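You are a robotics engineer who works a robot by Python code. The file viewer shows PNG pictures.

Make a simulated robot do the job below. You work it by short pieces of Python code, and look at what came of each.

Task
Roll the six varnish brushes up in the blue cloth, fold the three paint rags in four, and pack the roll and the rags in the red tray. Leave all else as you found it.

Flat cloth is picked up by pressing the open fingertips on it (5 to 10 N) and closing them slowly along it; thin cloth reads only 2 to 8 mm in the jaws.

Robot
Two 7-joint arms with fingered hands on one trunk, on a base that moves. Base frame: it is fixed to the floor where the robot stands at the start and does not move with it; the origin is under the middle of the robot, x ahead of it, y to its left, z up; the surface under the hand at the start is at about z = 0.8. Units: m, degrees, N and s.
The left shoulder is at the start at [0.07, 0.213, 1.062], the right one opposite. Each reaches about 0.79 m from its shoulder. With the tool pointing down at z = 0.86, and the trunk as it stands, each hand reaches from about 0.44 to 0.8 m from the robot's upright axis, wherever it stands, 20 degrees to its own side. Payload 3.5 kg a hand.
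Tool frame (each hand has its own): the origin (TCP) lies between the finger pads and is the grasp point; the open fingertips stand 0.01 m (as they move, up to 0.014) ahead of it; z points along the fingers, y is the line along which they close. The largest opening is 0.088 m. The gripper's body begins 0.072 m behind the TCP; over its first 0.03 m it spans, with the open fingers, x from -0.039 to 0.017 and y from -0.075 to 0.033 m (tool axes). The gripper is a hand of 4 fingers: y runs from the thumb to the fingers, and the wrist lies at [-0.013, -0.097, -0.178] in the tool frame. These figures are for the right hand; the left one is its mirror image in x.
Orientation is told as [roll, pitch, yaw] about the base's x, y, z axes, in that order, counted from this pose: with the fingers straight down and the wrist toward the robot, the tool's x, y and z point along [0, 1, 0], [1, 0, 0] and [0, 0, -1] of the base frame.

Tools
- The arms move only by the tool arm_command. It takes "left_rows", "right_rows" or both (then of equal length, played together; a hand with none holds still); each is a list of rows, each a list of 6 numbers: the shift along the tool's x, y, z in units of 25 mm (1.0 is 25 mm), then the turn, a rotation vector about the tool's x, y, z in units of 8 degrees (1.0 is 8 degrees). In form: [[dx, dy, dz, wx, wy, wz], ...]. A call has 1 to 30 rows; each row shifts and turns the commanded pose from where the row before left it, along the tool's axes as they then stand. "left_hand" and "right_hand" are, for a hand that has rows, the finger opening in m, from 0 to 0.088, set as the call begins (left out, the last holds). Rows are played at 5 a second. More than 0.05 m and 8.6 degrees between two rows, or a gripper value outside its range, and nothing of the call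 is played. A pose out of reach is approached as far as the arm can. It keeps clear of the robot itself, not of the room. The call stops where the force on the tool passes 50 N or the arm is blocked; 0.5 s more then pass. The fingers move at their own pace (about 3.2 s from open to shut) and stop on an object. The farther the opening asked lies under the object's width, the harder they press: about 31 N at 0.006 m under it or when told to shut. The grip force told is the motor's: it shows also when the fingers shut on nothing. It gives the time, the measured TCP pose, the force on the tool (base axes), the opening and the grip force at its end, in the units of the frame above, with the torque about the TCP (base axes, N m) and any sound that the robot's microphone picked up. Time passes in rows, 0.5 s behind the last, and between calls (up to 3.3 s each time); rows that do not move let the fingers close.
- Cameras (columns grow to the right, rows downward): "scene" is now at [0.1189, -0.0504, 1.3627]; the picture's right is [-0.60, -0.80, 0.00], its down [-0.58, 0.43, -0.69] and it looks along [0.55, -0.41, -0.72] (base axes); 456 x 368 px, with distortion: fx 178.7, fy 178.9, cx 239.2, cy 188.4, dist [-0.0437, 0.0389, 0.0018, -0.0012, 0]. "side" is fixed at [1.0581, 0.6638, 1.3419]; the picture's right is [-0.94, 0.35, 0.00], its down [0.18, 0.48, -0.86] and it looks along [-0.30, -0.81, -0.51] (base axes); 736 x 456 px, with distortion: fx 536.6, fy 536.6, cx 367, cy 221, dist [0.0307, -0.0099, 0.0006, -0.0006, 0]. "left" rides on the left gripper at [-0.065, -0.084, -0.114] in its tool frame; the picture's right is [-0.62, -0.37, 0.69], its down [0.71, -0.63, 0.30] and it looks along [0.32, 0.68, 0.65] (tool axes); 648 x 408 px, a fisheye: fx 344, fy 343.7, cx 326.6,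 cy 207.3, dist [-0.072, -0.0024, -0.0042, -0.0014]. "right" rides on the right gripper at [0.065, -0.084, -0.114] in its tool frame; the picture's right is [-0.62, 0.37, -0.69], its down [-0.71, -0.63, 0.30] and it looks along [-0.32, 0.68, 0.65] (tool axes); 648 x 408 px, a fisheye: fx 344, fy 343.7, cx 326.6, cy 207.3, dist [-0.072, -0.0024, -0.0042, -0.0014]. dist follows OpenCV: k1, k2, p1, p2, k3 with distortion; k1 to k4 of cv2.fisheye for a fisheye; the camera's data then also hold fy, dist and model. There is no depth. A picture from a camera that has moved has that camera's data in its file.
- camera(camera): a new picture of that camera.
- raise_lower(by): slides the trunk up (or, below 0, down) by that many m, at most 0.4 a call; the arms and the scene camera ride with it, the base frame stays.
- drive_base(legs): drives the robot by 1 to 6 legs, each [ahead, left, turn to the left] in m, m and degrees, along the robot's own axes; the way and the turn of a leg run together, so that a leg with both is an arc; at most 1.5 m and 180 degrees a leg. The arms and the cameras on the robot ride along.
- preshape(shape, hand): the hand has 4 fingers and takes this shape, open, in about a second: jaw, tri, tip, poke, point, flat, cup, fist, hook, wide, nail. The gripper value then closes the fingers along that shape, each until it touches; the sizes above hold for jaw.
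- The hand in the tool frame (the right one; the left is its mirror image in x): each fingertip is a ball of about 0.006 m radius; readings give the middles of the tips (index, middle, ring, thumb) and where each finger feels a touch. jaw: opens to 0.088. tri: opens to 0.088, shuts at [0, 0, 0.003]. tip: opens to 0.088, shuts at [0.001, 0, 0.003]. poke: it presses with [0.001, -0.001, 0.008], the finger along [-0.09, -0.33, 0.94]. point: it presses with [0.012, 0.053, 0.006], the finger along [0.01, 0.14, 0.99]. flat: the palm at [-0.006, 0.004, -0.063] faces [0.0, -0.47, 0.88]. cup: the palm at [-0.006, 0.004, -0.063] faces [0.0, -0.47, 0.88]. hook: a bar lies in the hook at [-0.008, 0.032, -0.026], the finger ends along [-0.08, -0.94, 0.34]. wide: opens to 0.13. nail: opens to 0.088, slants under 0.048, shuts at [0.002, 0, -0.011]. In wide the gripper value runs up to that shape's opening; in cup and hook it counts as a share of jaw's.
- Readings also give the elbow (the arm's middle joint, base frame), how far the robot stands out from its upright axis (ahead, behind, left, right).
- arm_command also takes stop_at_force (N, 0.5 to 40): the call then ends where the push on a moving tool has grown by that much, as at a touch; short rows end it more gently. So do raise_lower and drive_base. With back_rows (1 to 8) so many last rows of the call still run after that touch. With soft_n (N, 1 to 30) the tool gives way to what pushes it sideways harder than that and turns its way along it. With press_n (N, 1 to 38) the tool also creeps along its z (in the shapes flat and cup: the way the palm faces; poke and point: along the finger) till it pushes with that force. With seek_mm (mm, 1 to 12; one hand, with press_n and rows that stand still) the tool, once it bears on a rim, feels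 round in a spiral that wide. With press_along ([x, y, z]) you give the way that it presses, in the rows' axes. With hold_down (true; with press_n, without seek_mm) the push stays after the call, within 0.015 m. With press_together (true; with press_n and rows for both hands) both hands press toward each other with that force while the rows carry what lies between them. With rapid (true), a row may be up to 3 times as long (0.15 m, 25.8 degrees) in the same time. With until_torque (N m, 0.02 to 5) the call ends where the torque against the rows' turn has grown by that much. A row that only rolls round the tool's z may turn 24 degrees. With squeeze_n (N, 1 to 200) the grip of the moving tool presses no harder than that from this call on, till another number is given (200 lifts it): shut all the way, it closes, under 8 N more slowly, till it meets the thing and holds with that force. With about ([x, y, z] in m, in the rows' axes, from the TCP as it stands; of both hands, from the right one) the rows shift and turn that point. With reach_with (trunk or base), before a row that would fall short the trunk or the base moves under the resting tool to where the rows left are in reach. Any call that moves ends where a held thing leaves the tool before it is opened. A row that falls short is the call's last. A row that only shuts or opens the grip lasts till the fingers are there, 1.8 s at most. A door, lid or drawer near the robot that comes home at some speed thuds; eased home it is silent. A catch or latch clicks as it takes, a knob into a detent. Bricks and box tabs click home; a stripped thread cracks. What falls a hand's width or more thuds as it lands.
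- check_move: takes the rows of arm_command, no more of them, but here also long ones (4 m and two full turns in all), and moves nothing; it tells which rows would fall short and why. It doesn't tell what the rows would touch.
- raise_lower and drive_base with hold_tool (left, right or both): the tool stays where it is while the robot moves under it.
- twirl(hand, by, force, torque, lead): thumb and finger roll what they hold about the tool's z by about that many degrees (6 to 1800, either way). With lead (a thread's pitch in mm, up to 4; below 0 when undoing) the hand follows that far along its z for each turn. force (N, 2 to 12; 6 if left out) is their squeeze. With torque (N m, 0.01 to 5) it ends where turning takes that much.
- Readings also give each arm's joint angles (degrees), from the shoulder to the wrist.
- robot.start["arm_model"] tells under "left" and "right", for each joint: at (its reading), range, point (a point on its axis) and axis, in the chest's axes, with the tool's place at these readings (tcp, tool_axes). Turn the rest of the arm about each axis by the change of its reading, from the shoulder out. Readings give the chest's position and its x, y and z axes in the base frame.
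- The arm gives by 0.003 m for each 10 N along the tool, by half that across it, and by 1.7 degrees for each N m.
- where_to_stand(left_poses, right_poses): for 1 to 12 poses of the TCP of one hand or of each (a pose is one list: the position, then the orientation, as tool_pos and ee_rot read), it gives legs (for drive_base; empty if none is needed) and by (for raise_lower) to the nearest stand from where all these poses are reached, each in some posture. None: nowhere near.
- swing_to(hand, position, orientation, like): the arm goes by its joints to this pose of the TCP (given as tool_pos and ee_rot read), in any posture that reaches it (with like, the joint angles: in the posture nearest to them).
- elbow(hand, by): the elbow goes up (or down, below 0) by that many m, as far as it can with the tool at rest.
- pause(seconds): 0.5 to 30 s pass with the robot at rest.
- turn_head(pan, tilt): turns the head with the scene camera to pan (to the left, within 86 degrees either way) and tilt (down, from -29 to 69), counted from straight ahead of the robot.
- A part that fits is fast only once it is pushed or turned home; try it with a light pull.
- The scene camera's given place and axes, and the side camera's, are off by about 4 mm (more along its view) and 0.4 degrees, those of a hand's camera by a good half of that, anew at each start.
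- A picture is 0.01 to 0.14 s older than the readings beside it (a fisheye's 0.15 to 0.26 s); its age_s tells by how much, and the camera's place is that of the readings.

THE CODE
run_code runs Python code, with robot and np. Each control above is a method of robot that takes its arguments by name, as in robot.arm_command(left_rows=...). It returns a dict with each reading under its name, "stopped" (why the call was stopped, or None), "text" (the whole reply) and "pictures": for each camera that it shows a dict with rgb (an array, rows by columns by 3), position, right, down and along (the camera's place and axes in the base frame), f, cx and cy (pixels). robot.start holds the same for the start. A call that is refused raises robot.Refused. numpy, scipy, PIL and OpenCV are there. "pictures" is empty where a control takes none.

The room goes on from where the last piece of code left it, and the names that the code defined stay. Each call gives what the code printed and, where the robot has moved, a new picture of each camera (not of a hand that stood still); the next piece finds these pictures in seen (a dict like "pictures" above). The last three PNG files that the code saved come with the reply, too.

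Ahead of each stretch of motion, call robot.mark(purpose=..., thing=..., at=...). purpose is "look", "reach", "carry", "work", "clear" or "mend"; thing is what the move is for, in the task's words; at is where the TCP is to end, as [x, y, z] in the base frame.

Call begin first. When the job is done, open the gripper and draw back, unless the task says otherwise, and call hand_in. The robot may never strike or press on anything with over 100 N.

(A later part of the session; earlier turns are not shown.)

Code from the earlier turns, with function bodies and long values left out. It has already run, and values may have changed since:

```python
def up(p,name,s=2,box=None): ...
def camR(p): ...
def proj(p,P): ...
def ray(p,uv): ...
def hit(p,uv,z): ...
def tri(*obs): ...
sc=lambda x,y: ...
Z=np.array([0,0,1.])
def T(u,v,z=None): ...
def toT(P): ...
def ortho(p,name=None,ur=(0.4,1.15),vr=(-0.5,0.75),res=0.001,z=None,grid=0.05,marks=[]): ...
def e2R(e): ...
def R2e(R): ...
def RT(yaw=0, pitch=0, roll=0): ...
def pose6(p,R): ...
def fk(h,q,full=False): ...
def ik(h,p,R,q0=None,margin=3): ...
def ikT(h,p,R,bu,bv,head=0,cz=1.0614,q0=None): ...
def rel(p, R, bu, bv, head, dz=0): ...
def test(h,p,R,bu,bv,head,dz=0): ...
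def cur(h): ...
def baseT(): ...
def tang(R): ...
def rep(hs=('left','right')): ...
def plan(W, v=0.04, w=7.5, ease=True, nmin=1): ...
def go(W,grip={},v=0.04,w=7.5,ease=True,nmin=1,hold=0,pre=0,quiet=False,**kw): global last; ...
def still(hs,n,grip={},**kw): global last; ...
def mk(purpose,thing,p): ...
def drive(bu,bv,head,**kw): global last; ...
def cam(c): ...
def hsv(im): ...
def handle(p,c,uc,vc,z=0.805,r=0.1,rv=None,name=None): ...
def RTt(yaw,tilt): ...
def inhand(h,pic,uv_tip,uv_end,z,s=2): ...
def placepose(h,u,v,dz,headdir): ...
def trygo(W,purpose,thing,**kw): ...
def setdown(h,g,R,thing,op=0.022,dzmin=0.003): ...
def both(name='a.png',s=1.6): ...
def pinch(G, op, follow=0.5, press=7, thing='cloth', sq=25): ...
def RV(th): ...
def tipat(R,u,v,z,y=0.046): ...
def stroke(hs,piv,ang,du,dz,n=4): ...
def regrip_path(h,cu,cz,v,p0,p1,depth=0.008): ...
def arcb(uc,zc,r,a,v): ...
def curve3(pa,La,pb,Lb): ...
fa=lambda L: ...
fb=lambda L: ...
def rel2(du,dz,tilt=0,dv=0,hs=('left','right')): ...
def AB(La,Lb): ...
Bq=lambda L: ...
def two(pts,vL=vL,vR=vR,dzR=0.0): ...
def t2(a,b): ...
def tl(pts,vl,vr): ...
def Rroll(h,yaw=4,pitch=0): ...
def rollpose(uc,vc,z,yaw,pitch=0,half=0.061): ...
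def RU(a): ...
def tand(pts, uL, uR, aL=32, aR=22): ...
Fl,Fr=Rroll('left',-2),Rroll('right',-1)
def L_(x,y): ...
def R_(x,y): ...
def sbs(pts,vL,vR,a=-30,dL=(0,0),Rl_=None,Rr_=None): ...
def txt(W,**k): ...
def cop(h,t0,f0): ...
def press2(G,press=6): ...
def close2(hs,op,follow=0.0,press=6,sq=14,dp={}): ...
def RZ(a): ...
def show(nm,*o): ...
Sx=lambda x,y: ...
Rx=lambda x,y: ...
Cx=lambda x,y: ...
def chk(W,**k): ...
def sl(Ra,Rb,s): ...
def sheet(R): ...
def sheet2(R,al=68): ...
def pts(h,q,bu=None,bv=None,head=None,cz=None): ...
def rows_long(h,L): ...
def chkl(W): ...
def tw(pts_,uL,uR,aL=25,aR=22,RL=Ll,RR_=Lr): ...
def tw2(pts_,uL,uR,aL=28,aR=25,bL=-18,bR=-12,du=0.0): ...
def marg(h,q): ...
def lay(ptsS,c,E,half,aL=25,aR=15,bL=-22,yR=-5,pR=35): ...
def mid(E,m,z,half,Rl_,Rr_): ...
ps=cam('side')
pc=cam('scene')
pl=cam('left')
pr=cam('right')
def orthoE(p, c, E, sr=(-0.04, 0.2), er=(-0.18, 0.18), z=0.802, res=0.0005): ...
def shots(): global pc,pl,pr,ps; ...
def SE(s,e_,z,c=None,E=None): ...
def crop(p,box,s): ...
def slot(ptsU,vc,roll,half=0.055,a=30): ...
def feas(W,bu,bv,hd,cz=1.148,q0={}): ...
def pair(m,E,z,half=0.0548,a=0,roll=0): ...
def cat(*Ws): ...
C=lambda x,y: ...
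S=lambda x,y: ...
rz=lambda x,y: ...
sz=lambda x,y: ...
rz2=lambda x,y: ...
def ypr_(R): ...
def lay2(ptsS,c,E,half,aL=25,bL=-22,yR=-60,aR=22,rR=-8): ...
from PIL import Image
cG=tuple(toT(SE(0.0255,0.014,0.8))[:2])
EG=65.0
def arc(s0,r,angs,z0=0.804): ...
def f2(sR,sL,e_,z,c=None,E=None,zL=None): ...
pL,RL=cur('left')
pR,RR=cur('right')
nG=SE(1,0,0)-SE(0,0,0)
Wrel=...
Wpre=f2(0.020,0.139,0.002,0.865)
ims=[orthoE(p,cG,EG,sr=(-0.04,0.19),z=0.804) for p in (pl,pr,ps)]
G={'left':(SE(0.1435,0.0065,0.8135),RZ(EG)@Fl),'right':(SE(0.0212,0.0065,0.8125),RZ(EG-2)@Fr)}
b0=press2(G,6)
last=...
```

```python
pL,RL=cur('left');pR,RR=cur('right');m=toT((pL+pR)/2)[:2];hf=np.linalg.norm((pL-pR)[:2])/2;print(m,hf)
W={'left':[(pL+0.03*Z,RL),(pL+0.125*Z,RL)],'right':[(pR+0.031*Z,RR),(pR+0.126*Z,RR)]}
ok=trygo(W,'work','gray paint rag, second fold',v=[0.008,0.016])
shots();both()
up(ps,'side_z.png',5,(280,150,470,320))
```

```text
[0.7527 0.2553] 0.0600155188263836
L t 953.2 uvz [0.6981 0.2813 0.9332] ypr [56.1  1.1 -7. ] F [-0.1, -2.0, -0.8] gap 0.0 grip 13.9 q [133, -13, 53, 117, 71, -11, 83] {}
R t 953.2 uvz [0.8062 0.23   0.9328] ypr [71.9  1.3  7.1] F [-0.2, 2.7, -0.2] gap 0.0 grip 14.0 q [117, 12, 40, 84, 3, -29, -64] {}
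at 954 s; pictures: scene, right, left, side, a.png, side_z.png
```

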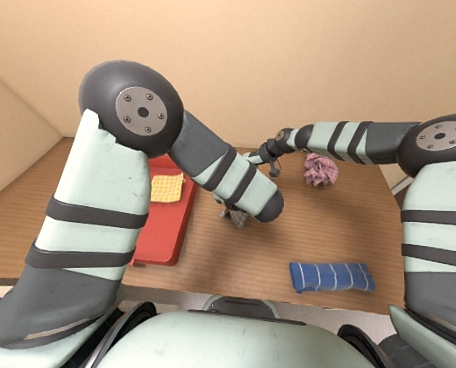

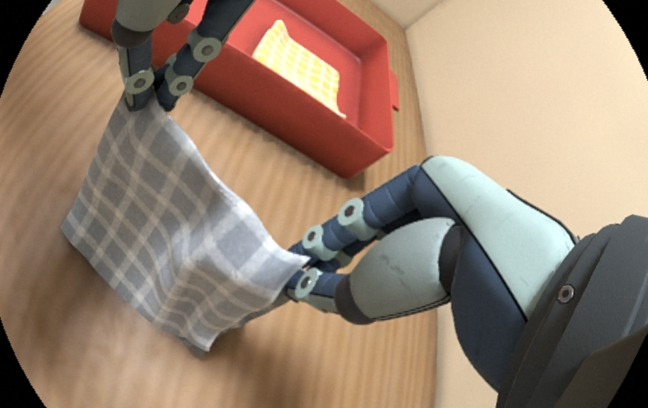

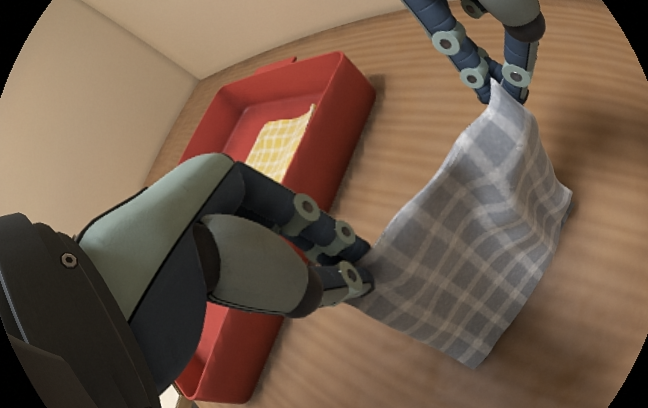

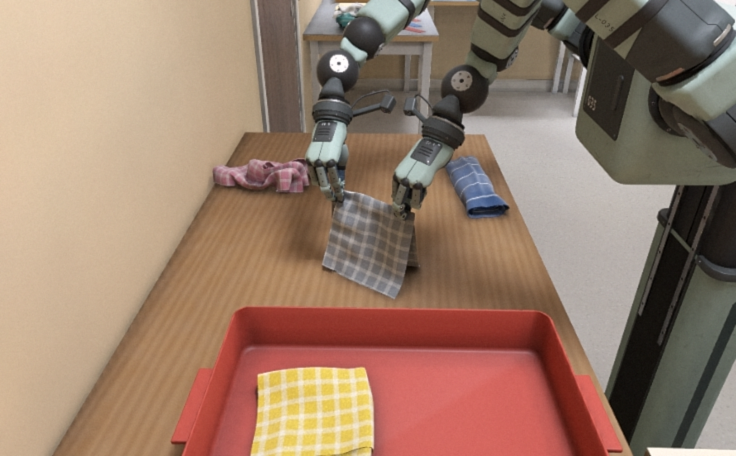

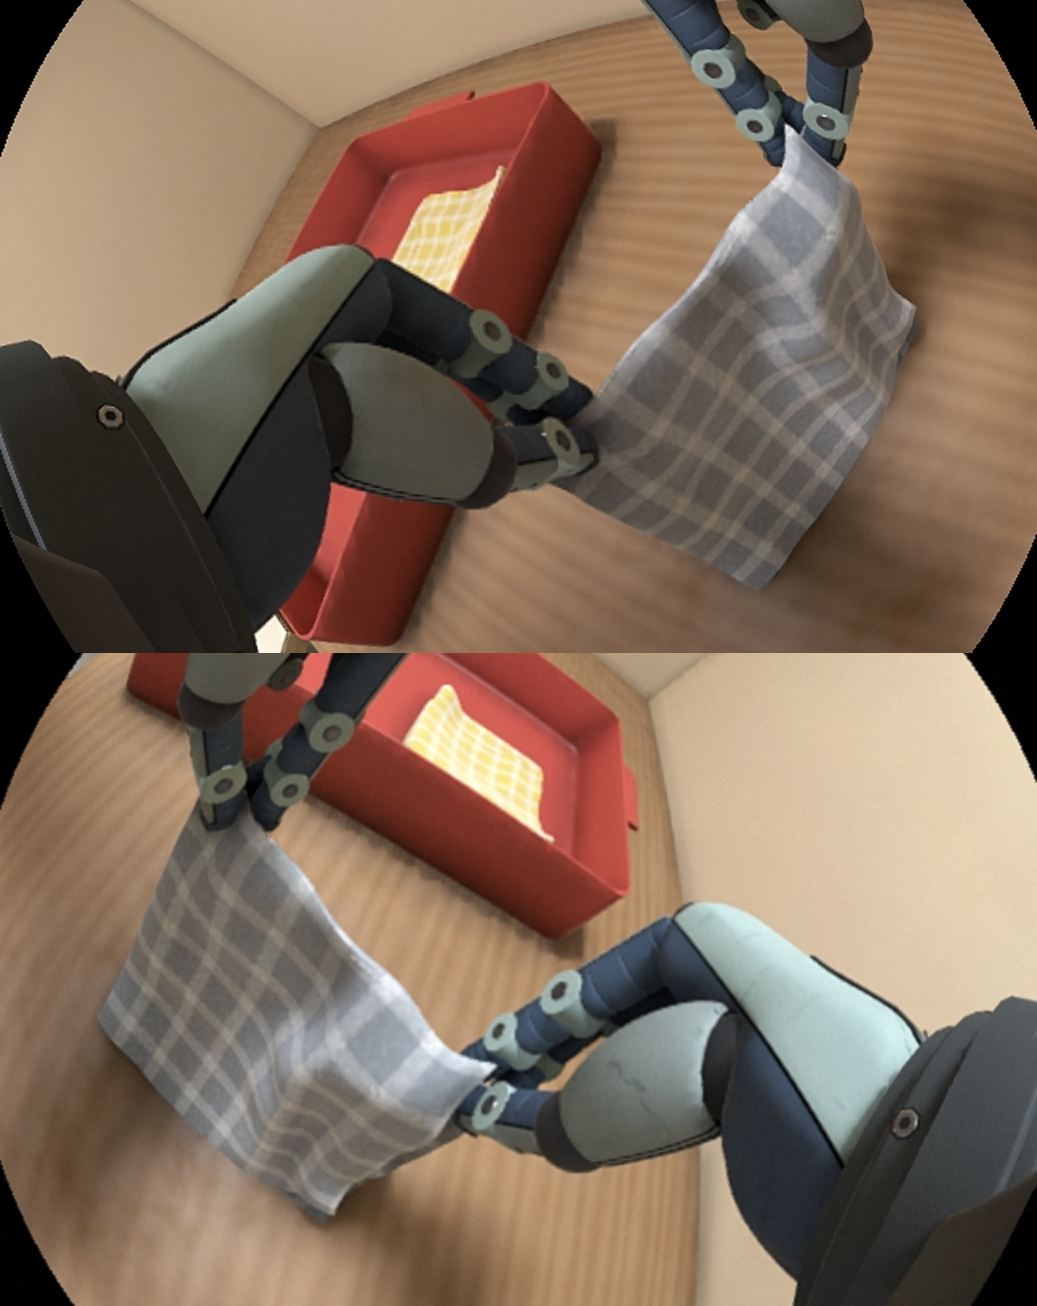

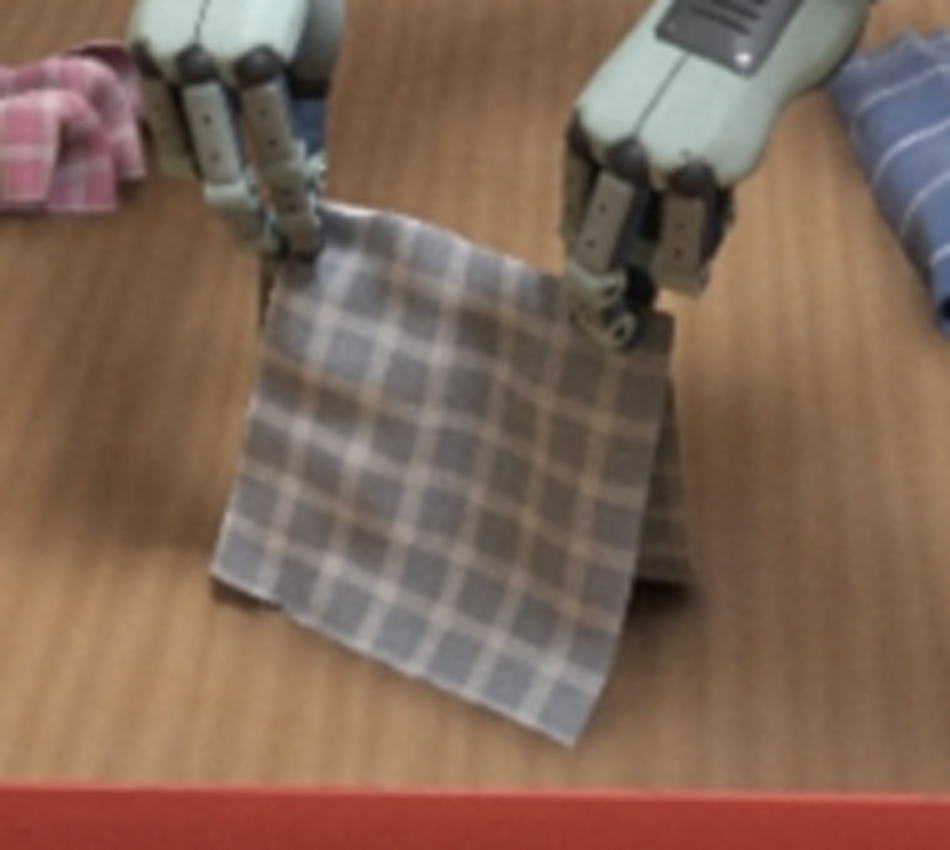

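```python
hf=0.0585
Wl=cat(pair((0.75,0.26),58,0.985,half=hf),pair((0.73,0.32),22,1.03,half=hf),pair((0.685,0.402),-22,1.04,half=hf,a=12,roll=6))
ok=trygo(Wl,'carry','gray paint rag',v=0.022,w=6)
if ok:
    mk('carry','gray paint rag',T(0.57,0.716,1.04))
    drive(0.255,0.325,22)
    rep()
shots();both()
```

```text
L t 957.4 uvz [0.7072 0.4581 1.0398] ypr [-31.1 -12.6  -3. ] F [-2.1, -1.5, -0.7] gap 0.0 grip 14.0 q [155, 51, 36, 118, 51, -24, -56] {}
R t 957.4 uvz [0.664  0.3497 1.0395] ypr [-13.1 -10.6  14.9] F [2.3, 2.6, -0.5] gap 0.0 grip 14.0 q [145, -12, 70, 103, 54, -16, 49] {}
base [ 0.2593  0.3214 21.6   ] None chest z 1.1476
L t 959.7 uvz [0.5719 0.7119 1.0397] ypr [-10.  -12.6  -3.1] F [-0.8, -2.2, -1.2] gap 0.0 grip 13.8 q [155, 51, 36, 118, 50, -24, -56] {}
R t 959.7 uvz [0.5715 0.5956 1.0388] ypr [  8.5 -10.7  14.8] F [1.2, 3.5, -0.3] gap 0.0 grip 13.6 q [145, -12, 70, 103, 54, -16, 49] {}
at 961 s; pictures: scene, right, left, side, a.png
```

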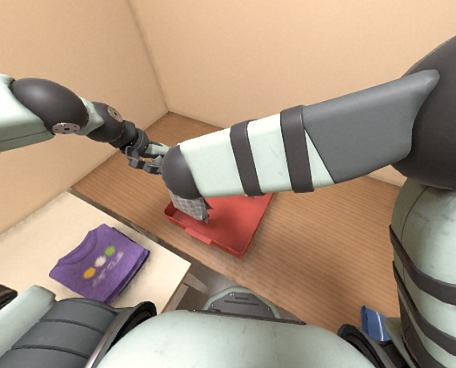

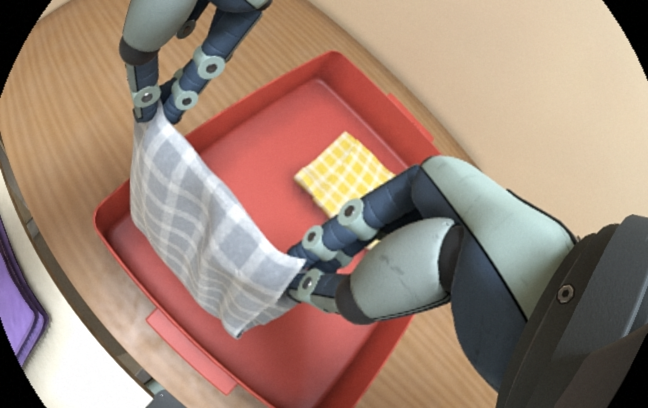

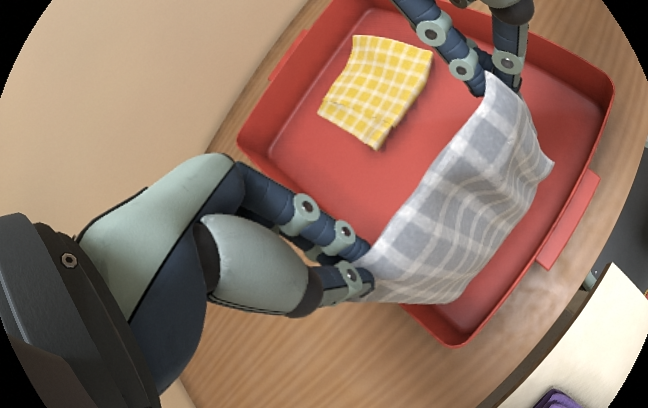

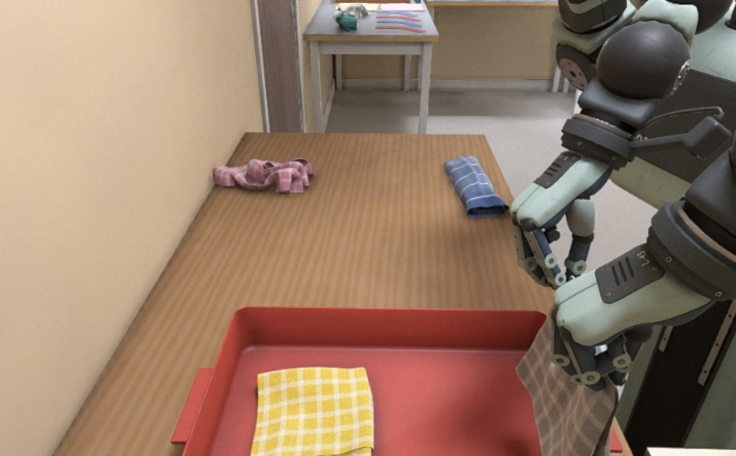

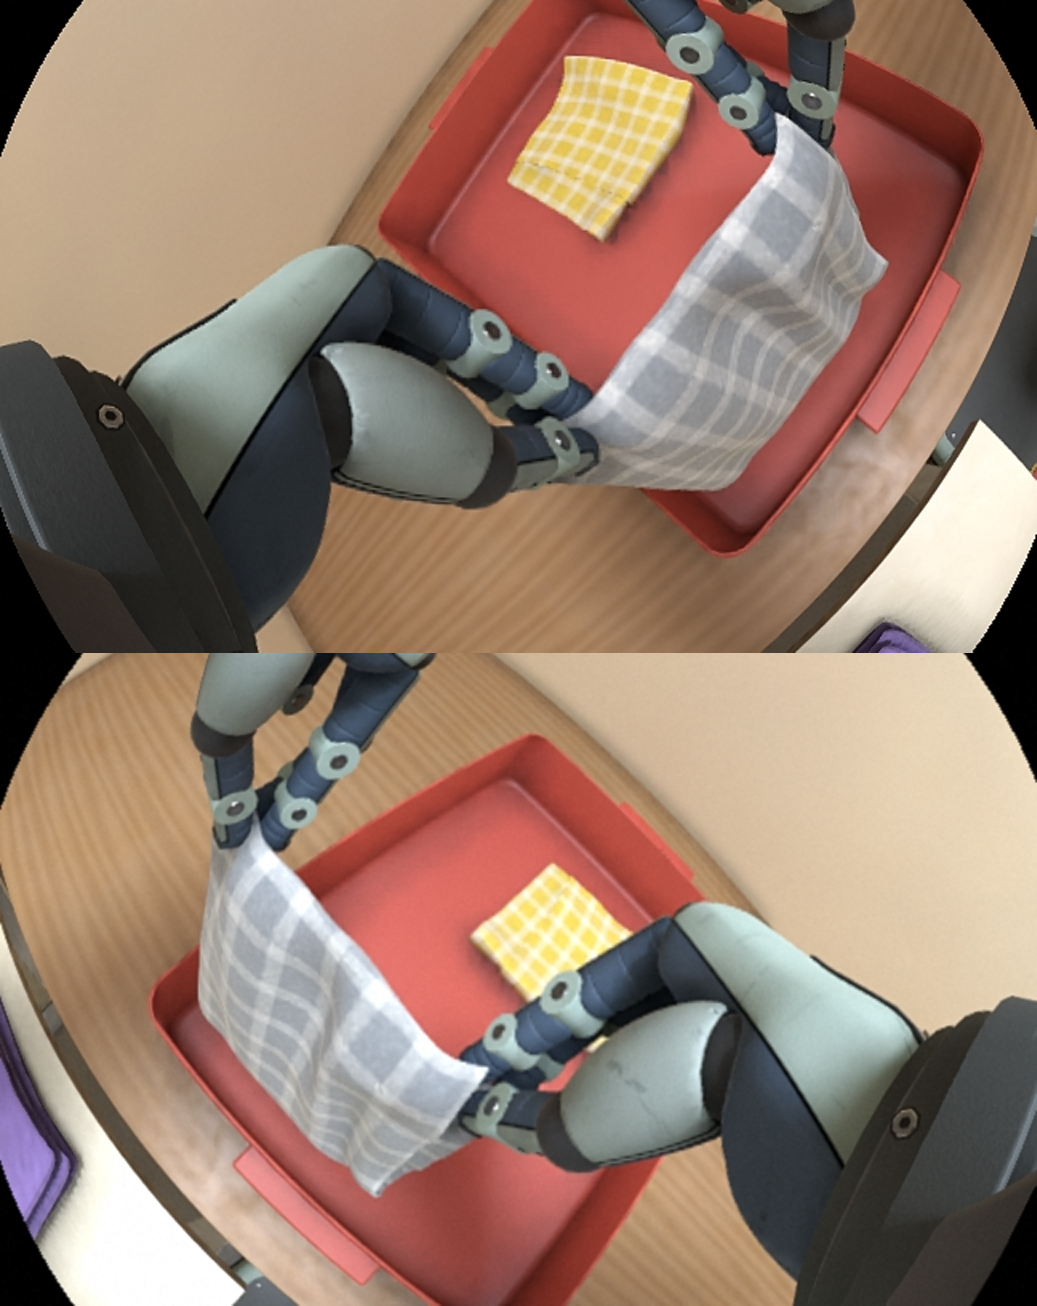

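```python
a=show('near crease',(pl,L_(730,488)),(pr,R_(203,1008)))
b=show('near open',(pl,L_(887,264)),(pr,R_(376,1195)))
up(ps,'side_z.png',5,(490,290,650,456))
up(pr,'r_z.png',4,(190,240,330,360))
up(pc,'scene_z.png',10,(150,170,230,240))
```

```text
near crease [0.5467 0.7264 0.8541] [0.0018 0.0018]
near open [0.5391 0.5804 0.9073] [0.0022 0.0022]
at 961 s; pictures: side_z.png, r_z.png, scene_z.png
```

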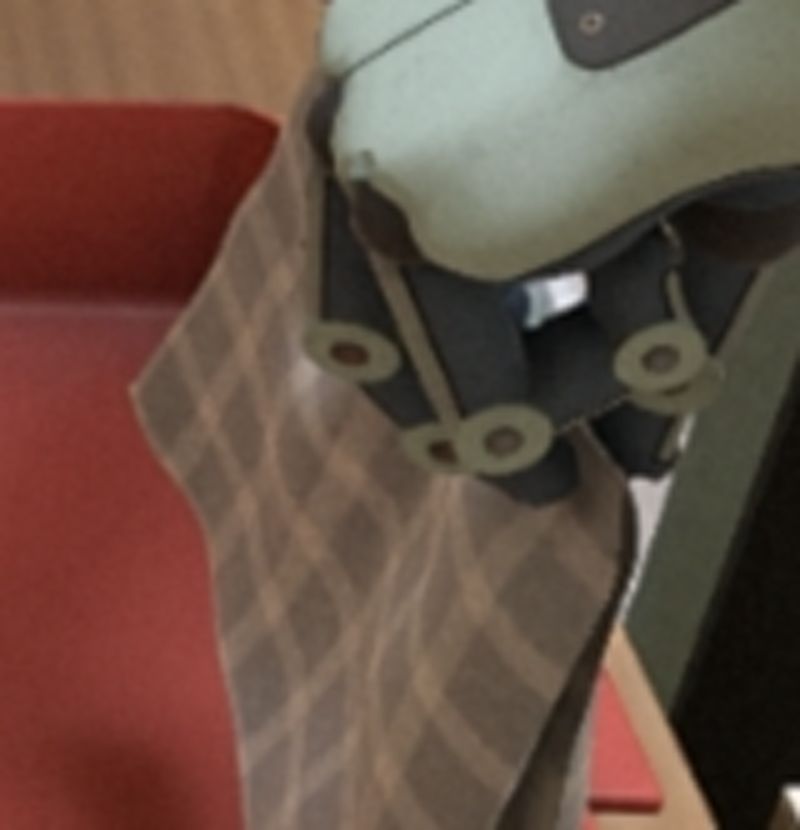

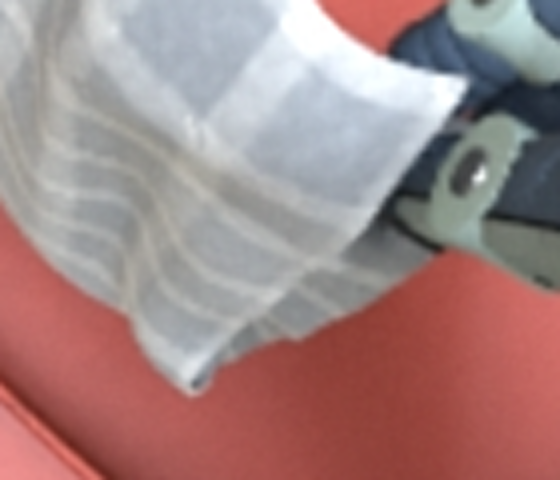

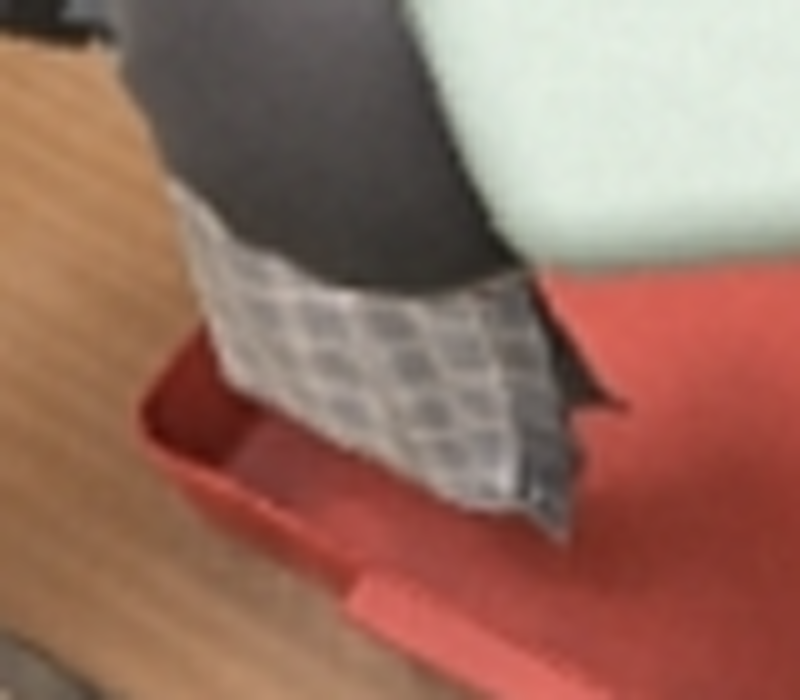

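```python
a=show('far open',(ps,(516.3,367.6)),(pc,(212.5,210.5)))
b=show('mid',(pr,(190+300/4,240+338/4)),(pc,(206.5,224)))
c=show('near open',(pr,(190+195/4,240+390/4)),(pc,(202,219)),(pl,L_(887,264)))
c=show('near open2',(pr,(190+195/4,240+390/4)),(pc,(206.5,224)),(pl,L_(887,264)))
d=show('near crease',(pr,R_(203,1008)),(pc,(172.5,208)))
d=show('near crease',(pl,L_(730,488)),(pc,(172.5,208)))
```

```text
far open [0.5854 0.5815 0.9083] [0.0043 0.0043]
mid [0.5495 0.5736 0.9094] [0.0175 0.0175]
near open [0.5358 0.5862 0.9318] [0.0063 0.0037 0.0027]
near open2 [0.5396 0.5781 0.8976] [0.0059 0.0045 0.0016]
near crease [0.5397 0.7188 0.8864] [0.0057 0.0057]
near crease [0.5381 0.7213 0.8855] [0.0032 0.0032]
at 961 s; pictures: none, as the robot has not moved
```

```python
W=slot([(0.572,0.99,.6),(0.578,0.948,.9),(0.650,0.930,1),(0.694,0.897,1),(0.718,0.856,1),(0.727,0.831,1)],0.658,13,half=0.0575)
ok=trygo(W,'carry','gray paint rag',v=[0.018,0.014,0.014,0.013,0.011,0.009])
shots();both()
up(ps,'side_z.png',3,(300,220,620,456))
```

```text
L t 968.2 uvz [0.7278 0.715  0.831 ] ypr [-10.3 -31.2   0.7] F [-1.1, -2.3, -0.6] gap 0.0 grip 13.7 q [104, 9, 31, 58, 37, -36, -60] {}
R t 968.2 uvz [0.7268 0.5991 0.8309] ypr [  9.7 -27.5  24.5] F [0.7, 3.2, -0.5] gap 0.0 grip 14.2 q [105, -5, 43, 75, 27, -11, 25] {}
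at 968 s; pictures: scene, right, left, side, a.png, side_z.png
```

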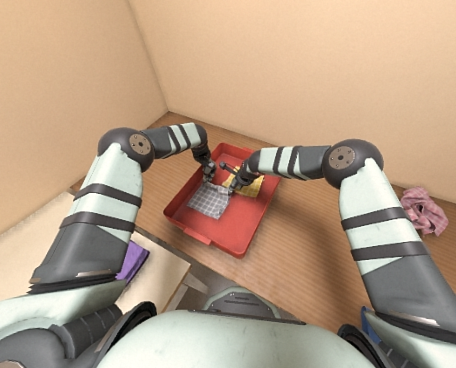

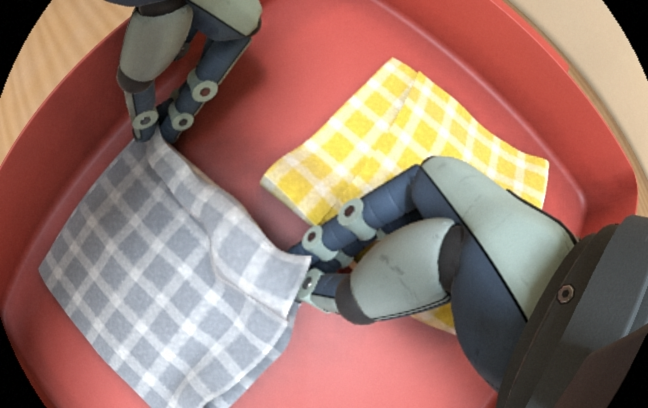

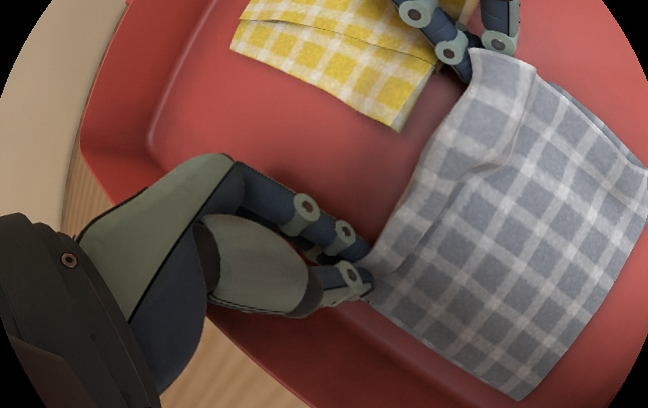

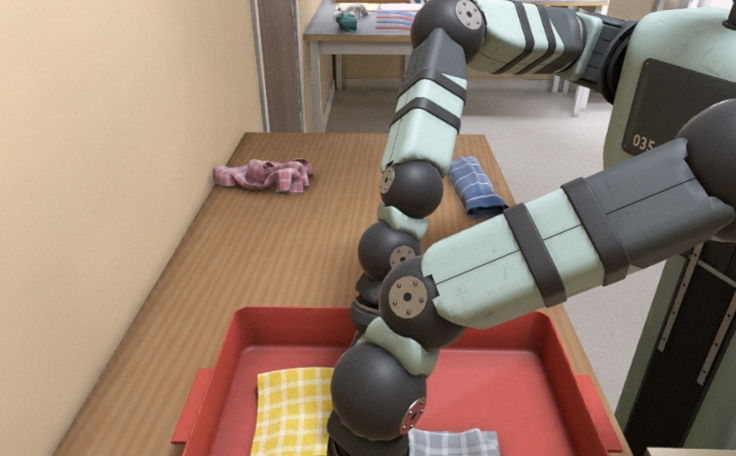

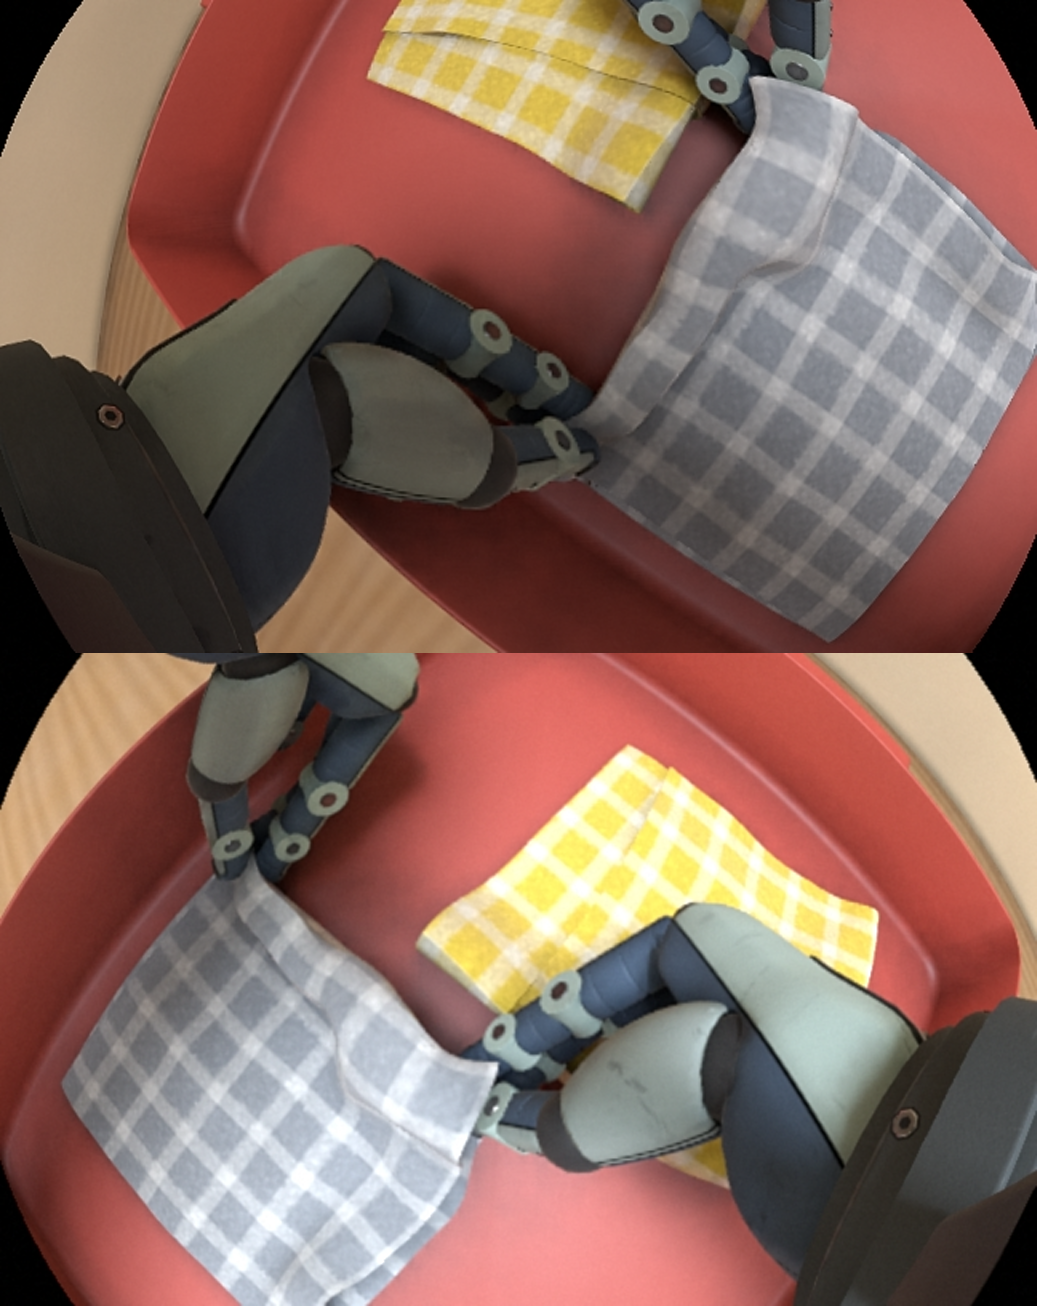

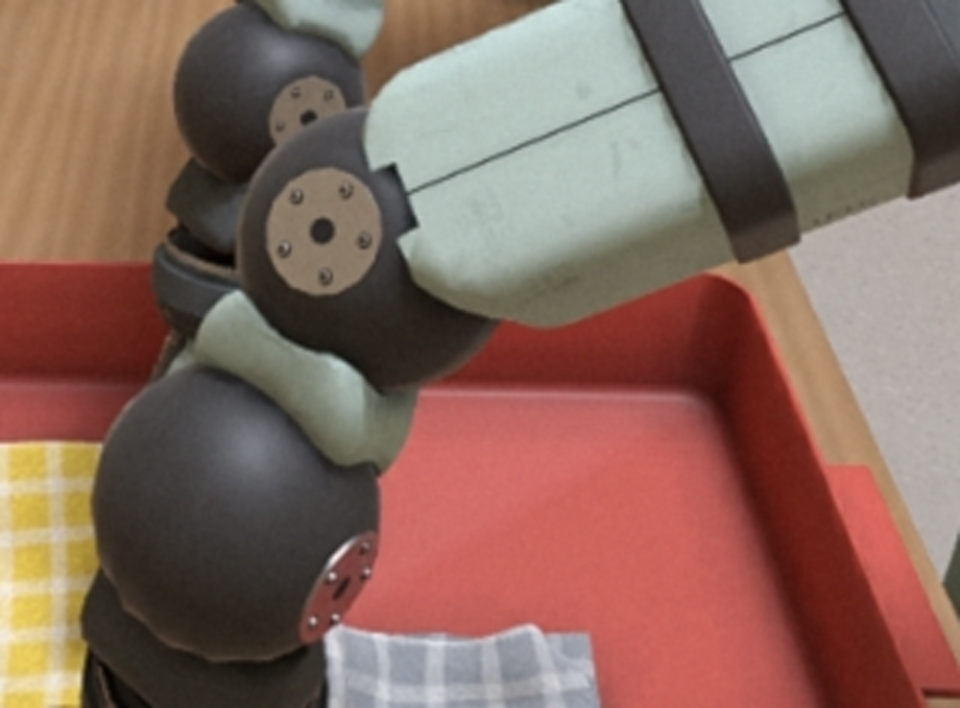

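```python
W=slot([(0.737,0.838,1),(0.749,0.862,0.85),(0.74,0.94,0.3)],0.658,13,half=0.0575)
ok=trygo(W,'clear','gray paint rag',grip={'left':0.034,'right':0.034},v=[0.0022,0.008,0.02],pre=1)
shots();both()
up(ps,'side_z.png',3,(200,260,620,456))
ortho(pl,'ol.png',(0.5,0.95),(0.42,0.78),0.0006,0.808)
```

```text
L t 972.5 uvz [0.7401 0.7155 0.9405] ypr [ -8.9 -11.3   4.2] F [-0.6, -1.3, -0.7] gap 0.0338 grip 0.0 q [123, 26, 41, 85, 36, -16, -58] {}
R t 972.5 uvz [0.7411 0.5997 0.9396] ypr [ 8.9 -7.2 21.5] F [0.4, 1.9, -0.3] gap 0.0344 grip 0.1 q [124, -6, 48, 90, 38, 2, 30] {}
at 972 s; pictures: scene, right, left, side, a.png, side_z.png, ol.png
```

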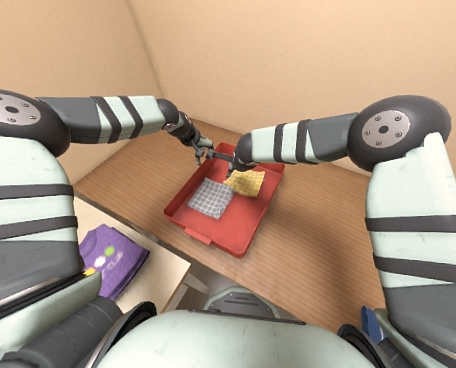

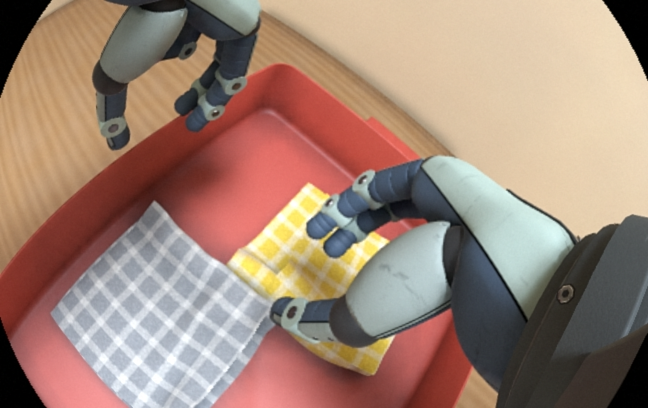

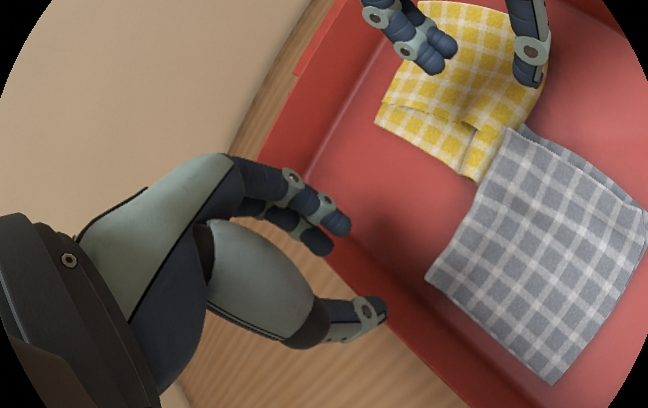

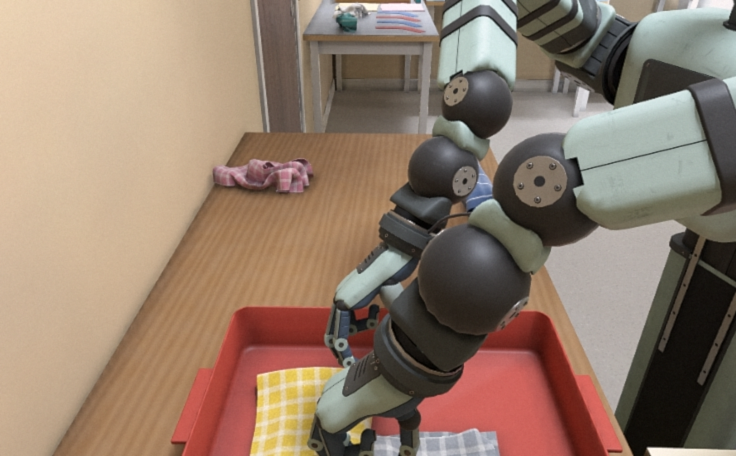

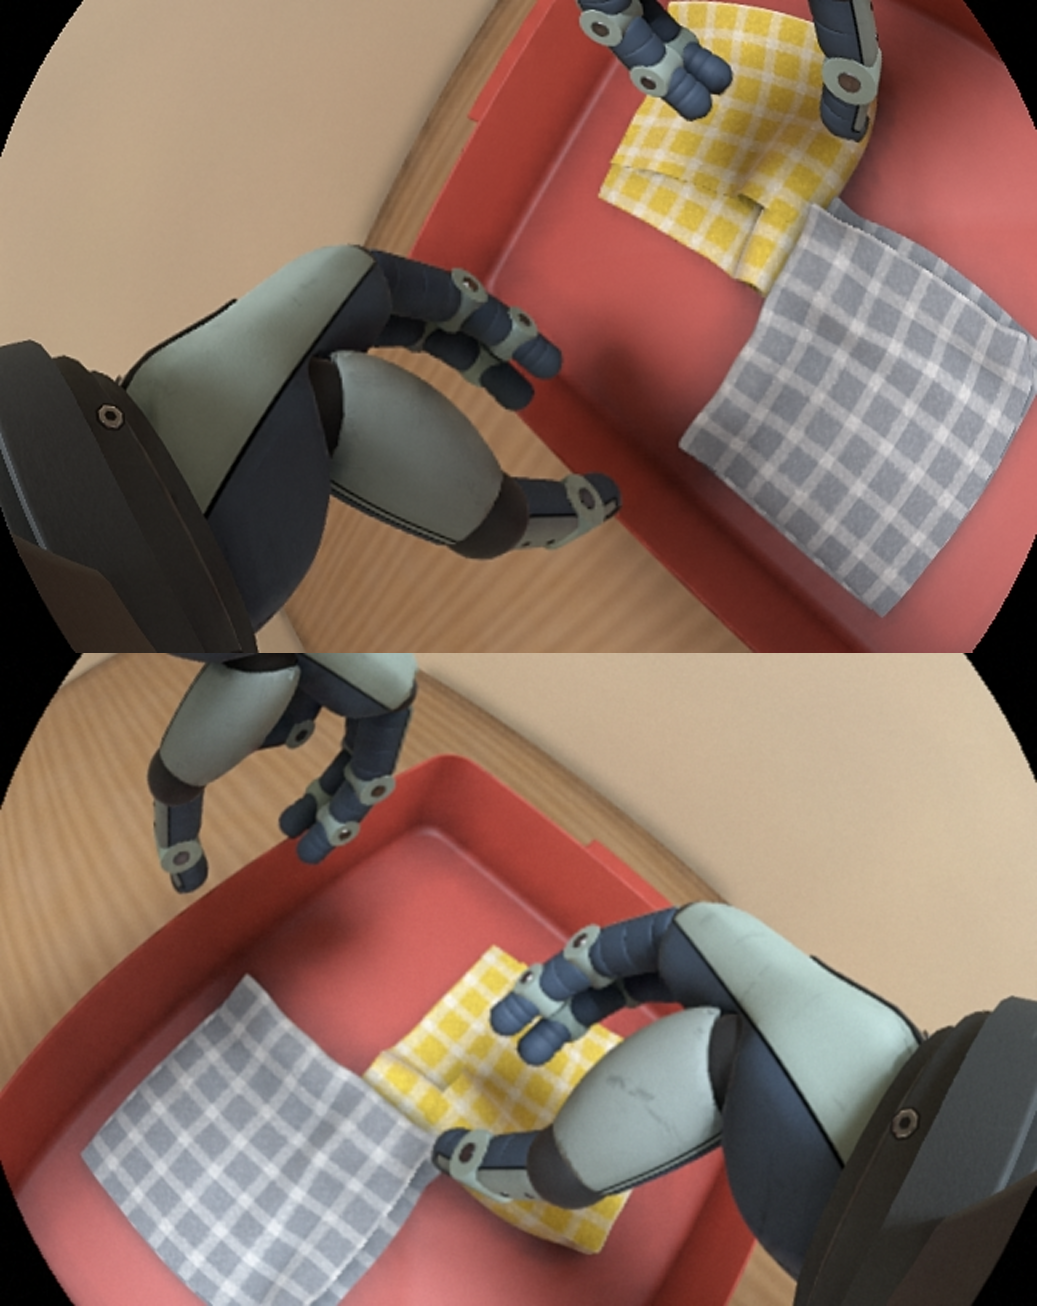

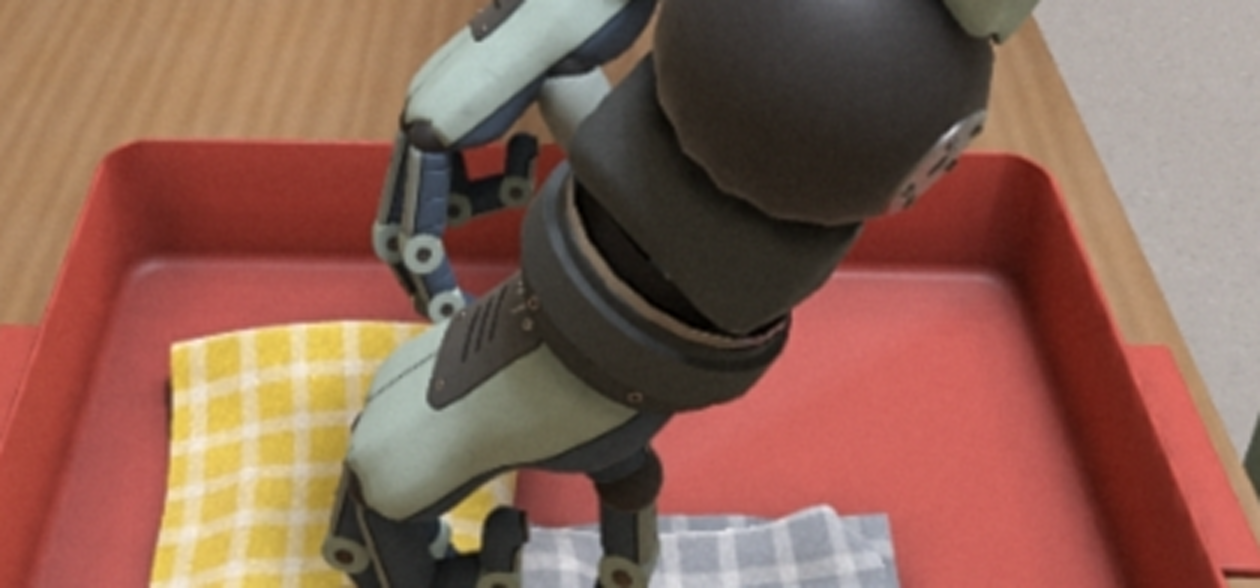

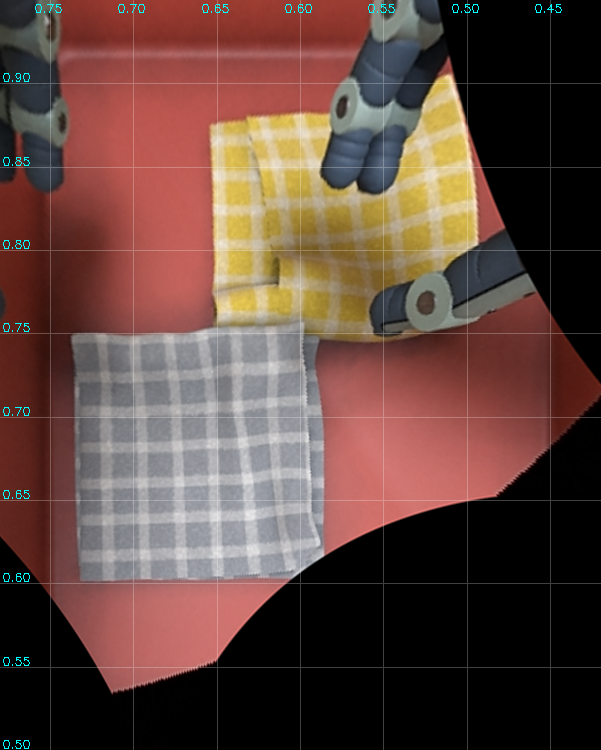

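```python
up(ps,'side_z.png',8,(200,145,330,205))
up(pc,'scene_z.png',12,(390,175,456,245))
print(baseT(), last['robot x, y, heading'])
print([ (k,v) for k,v in last.items() if 'stand' in k or 'out' in k])
```

```text
[ 0.2594  0.3213 21.6   ] [0.3591, 0.2039, 0.1]
[("left joints allow a turn about the tool's z of", [80.0, -60.0]), ("right joints allow a turn about the tool's z of", [40.0, -140.0]), ('stands out', [0.65, 0.26, 0.4, 0.27])]
at 972 s; pictures: side_z.png, scene_z.png
```

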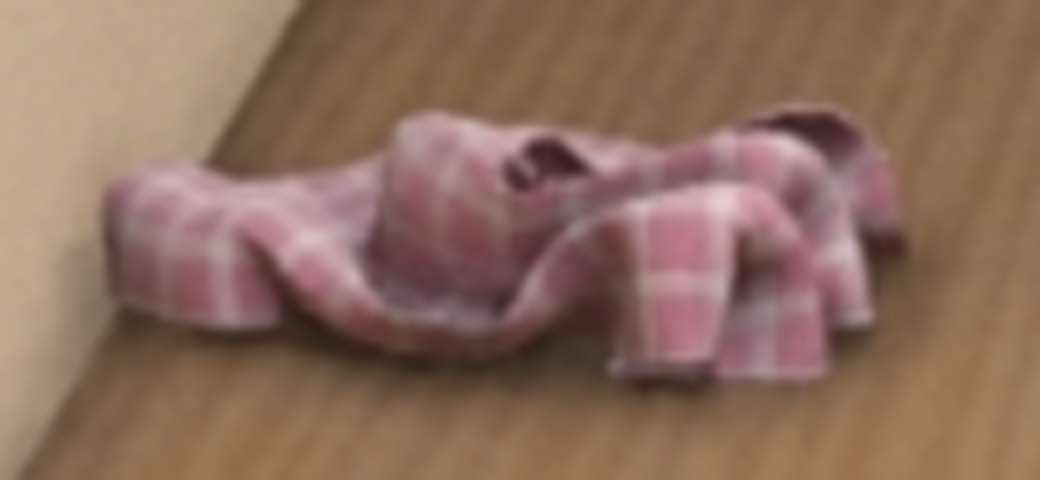

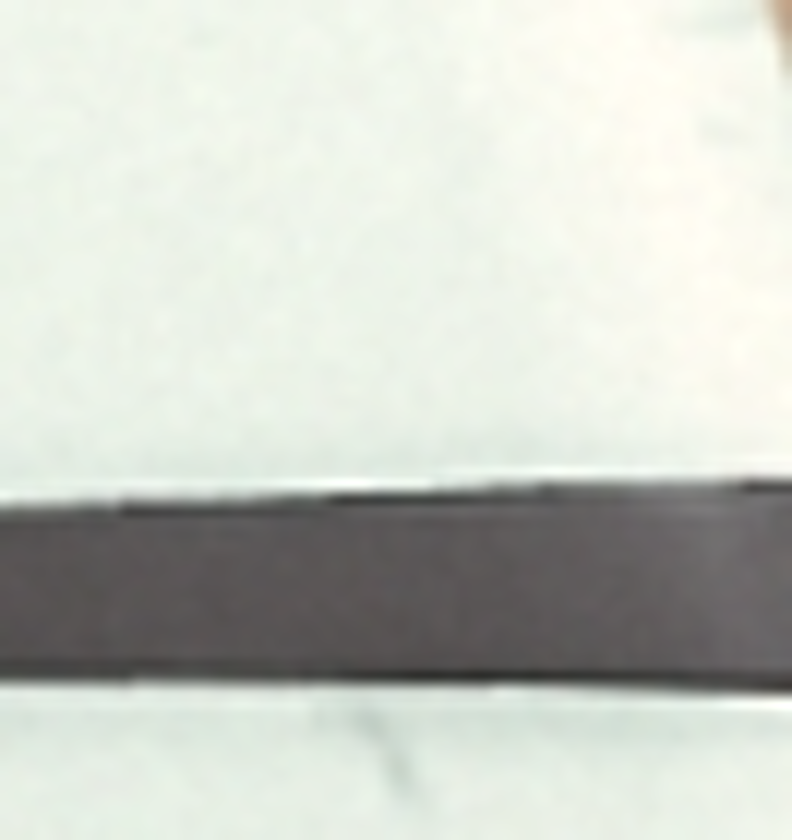

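```python
mk('reach','pink paint rag',T(0.85,0.0,0.94))
drive(0.30,-0.08,0)
rep();shots();both()
up(pc,'scene_z.png',3)
```

```text
base [ 0.3012 -0.0789  0.    ] None chest z 1.1467
L t 975.5 uvz [0.8924 0.1051 0.9412] ypr [-30.6 -11.4   4.3] F [-1.0, -0.9, -0.7] gap 0.0336 grip 0.1 q [123, 26, 41, 85, 36, -16, -58] {}
R t 975.5 uvz [ 0.8506 -0.0021  0.9398] ypr [-12.8  -7.1  21.5] F [0.8, 1.3, -0.3] gap 0.0344 grip 0.0 q [124, -6, 48, 90, 38, 2, 30] {}
at 975 s; pictures: scene, right, left, side, a.png, scene_z.png
```

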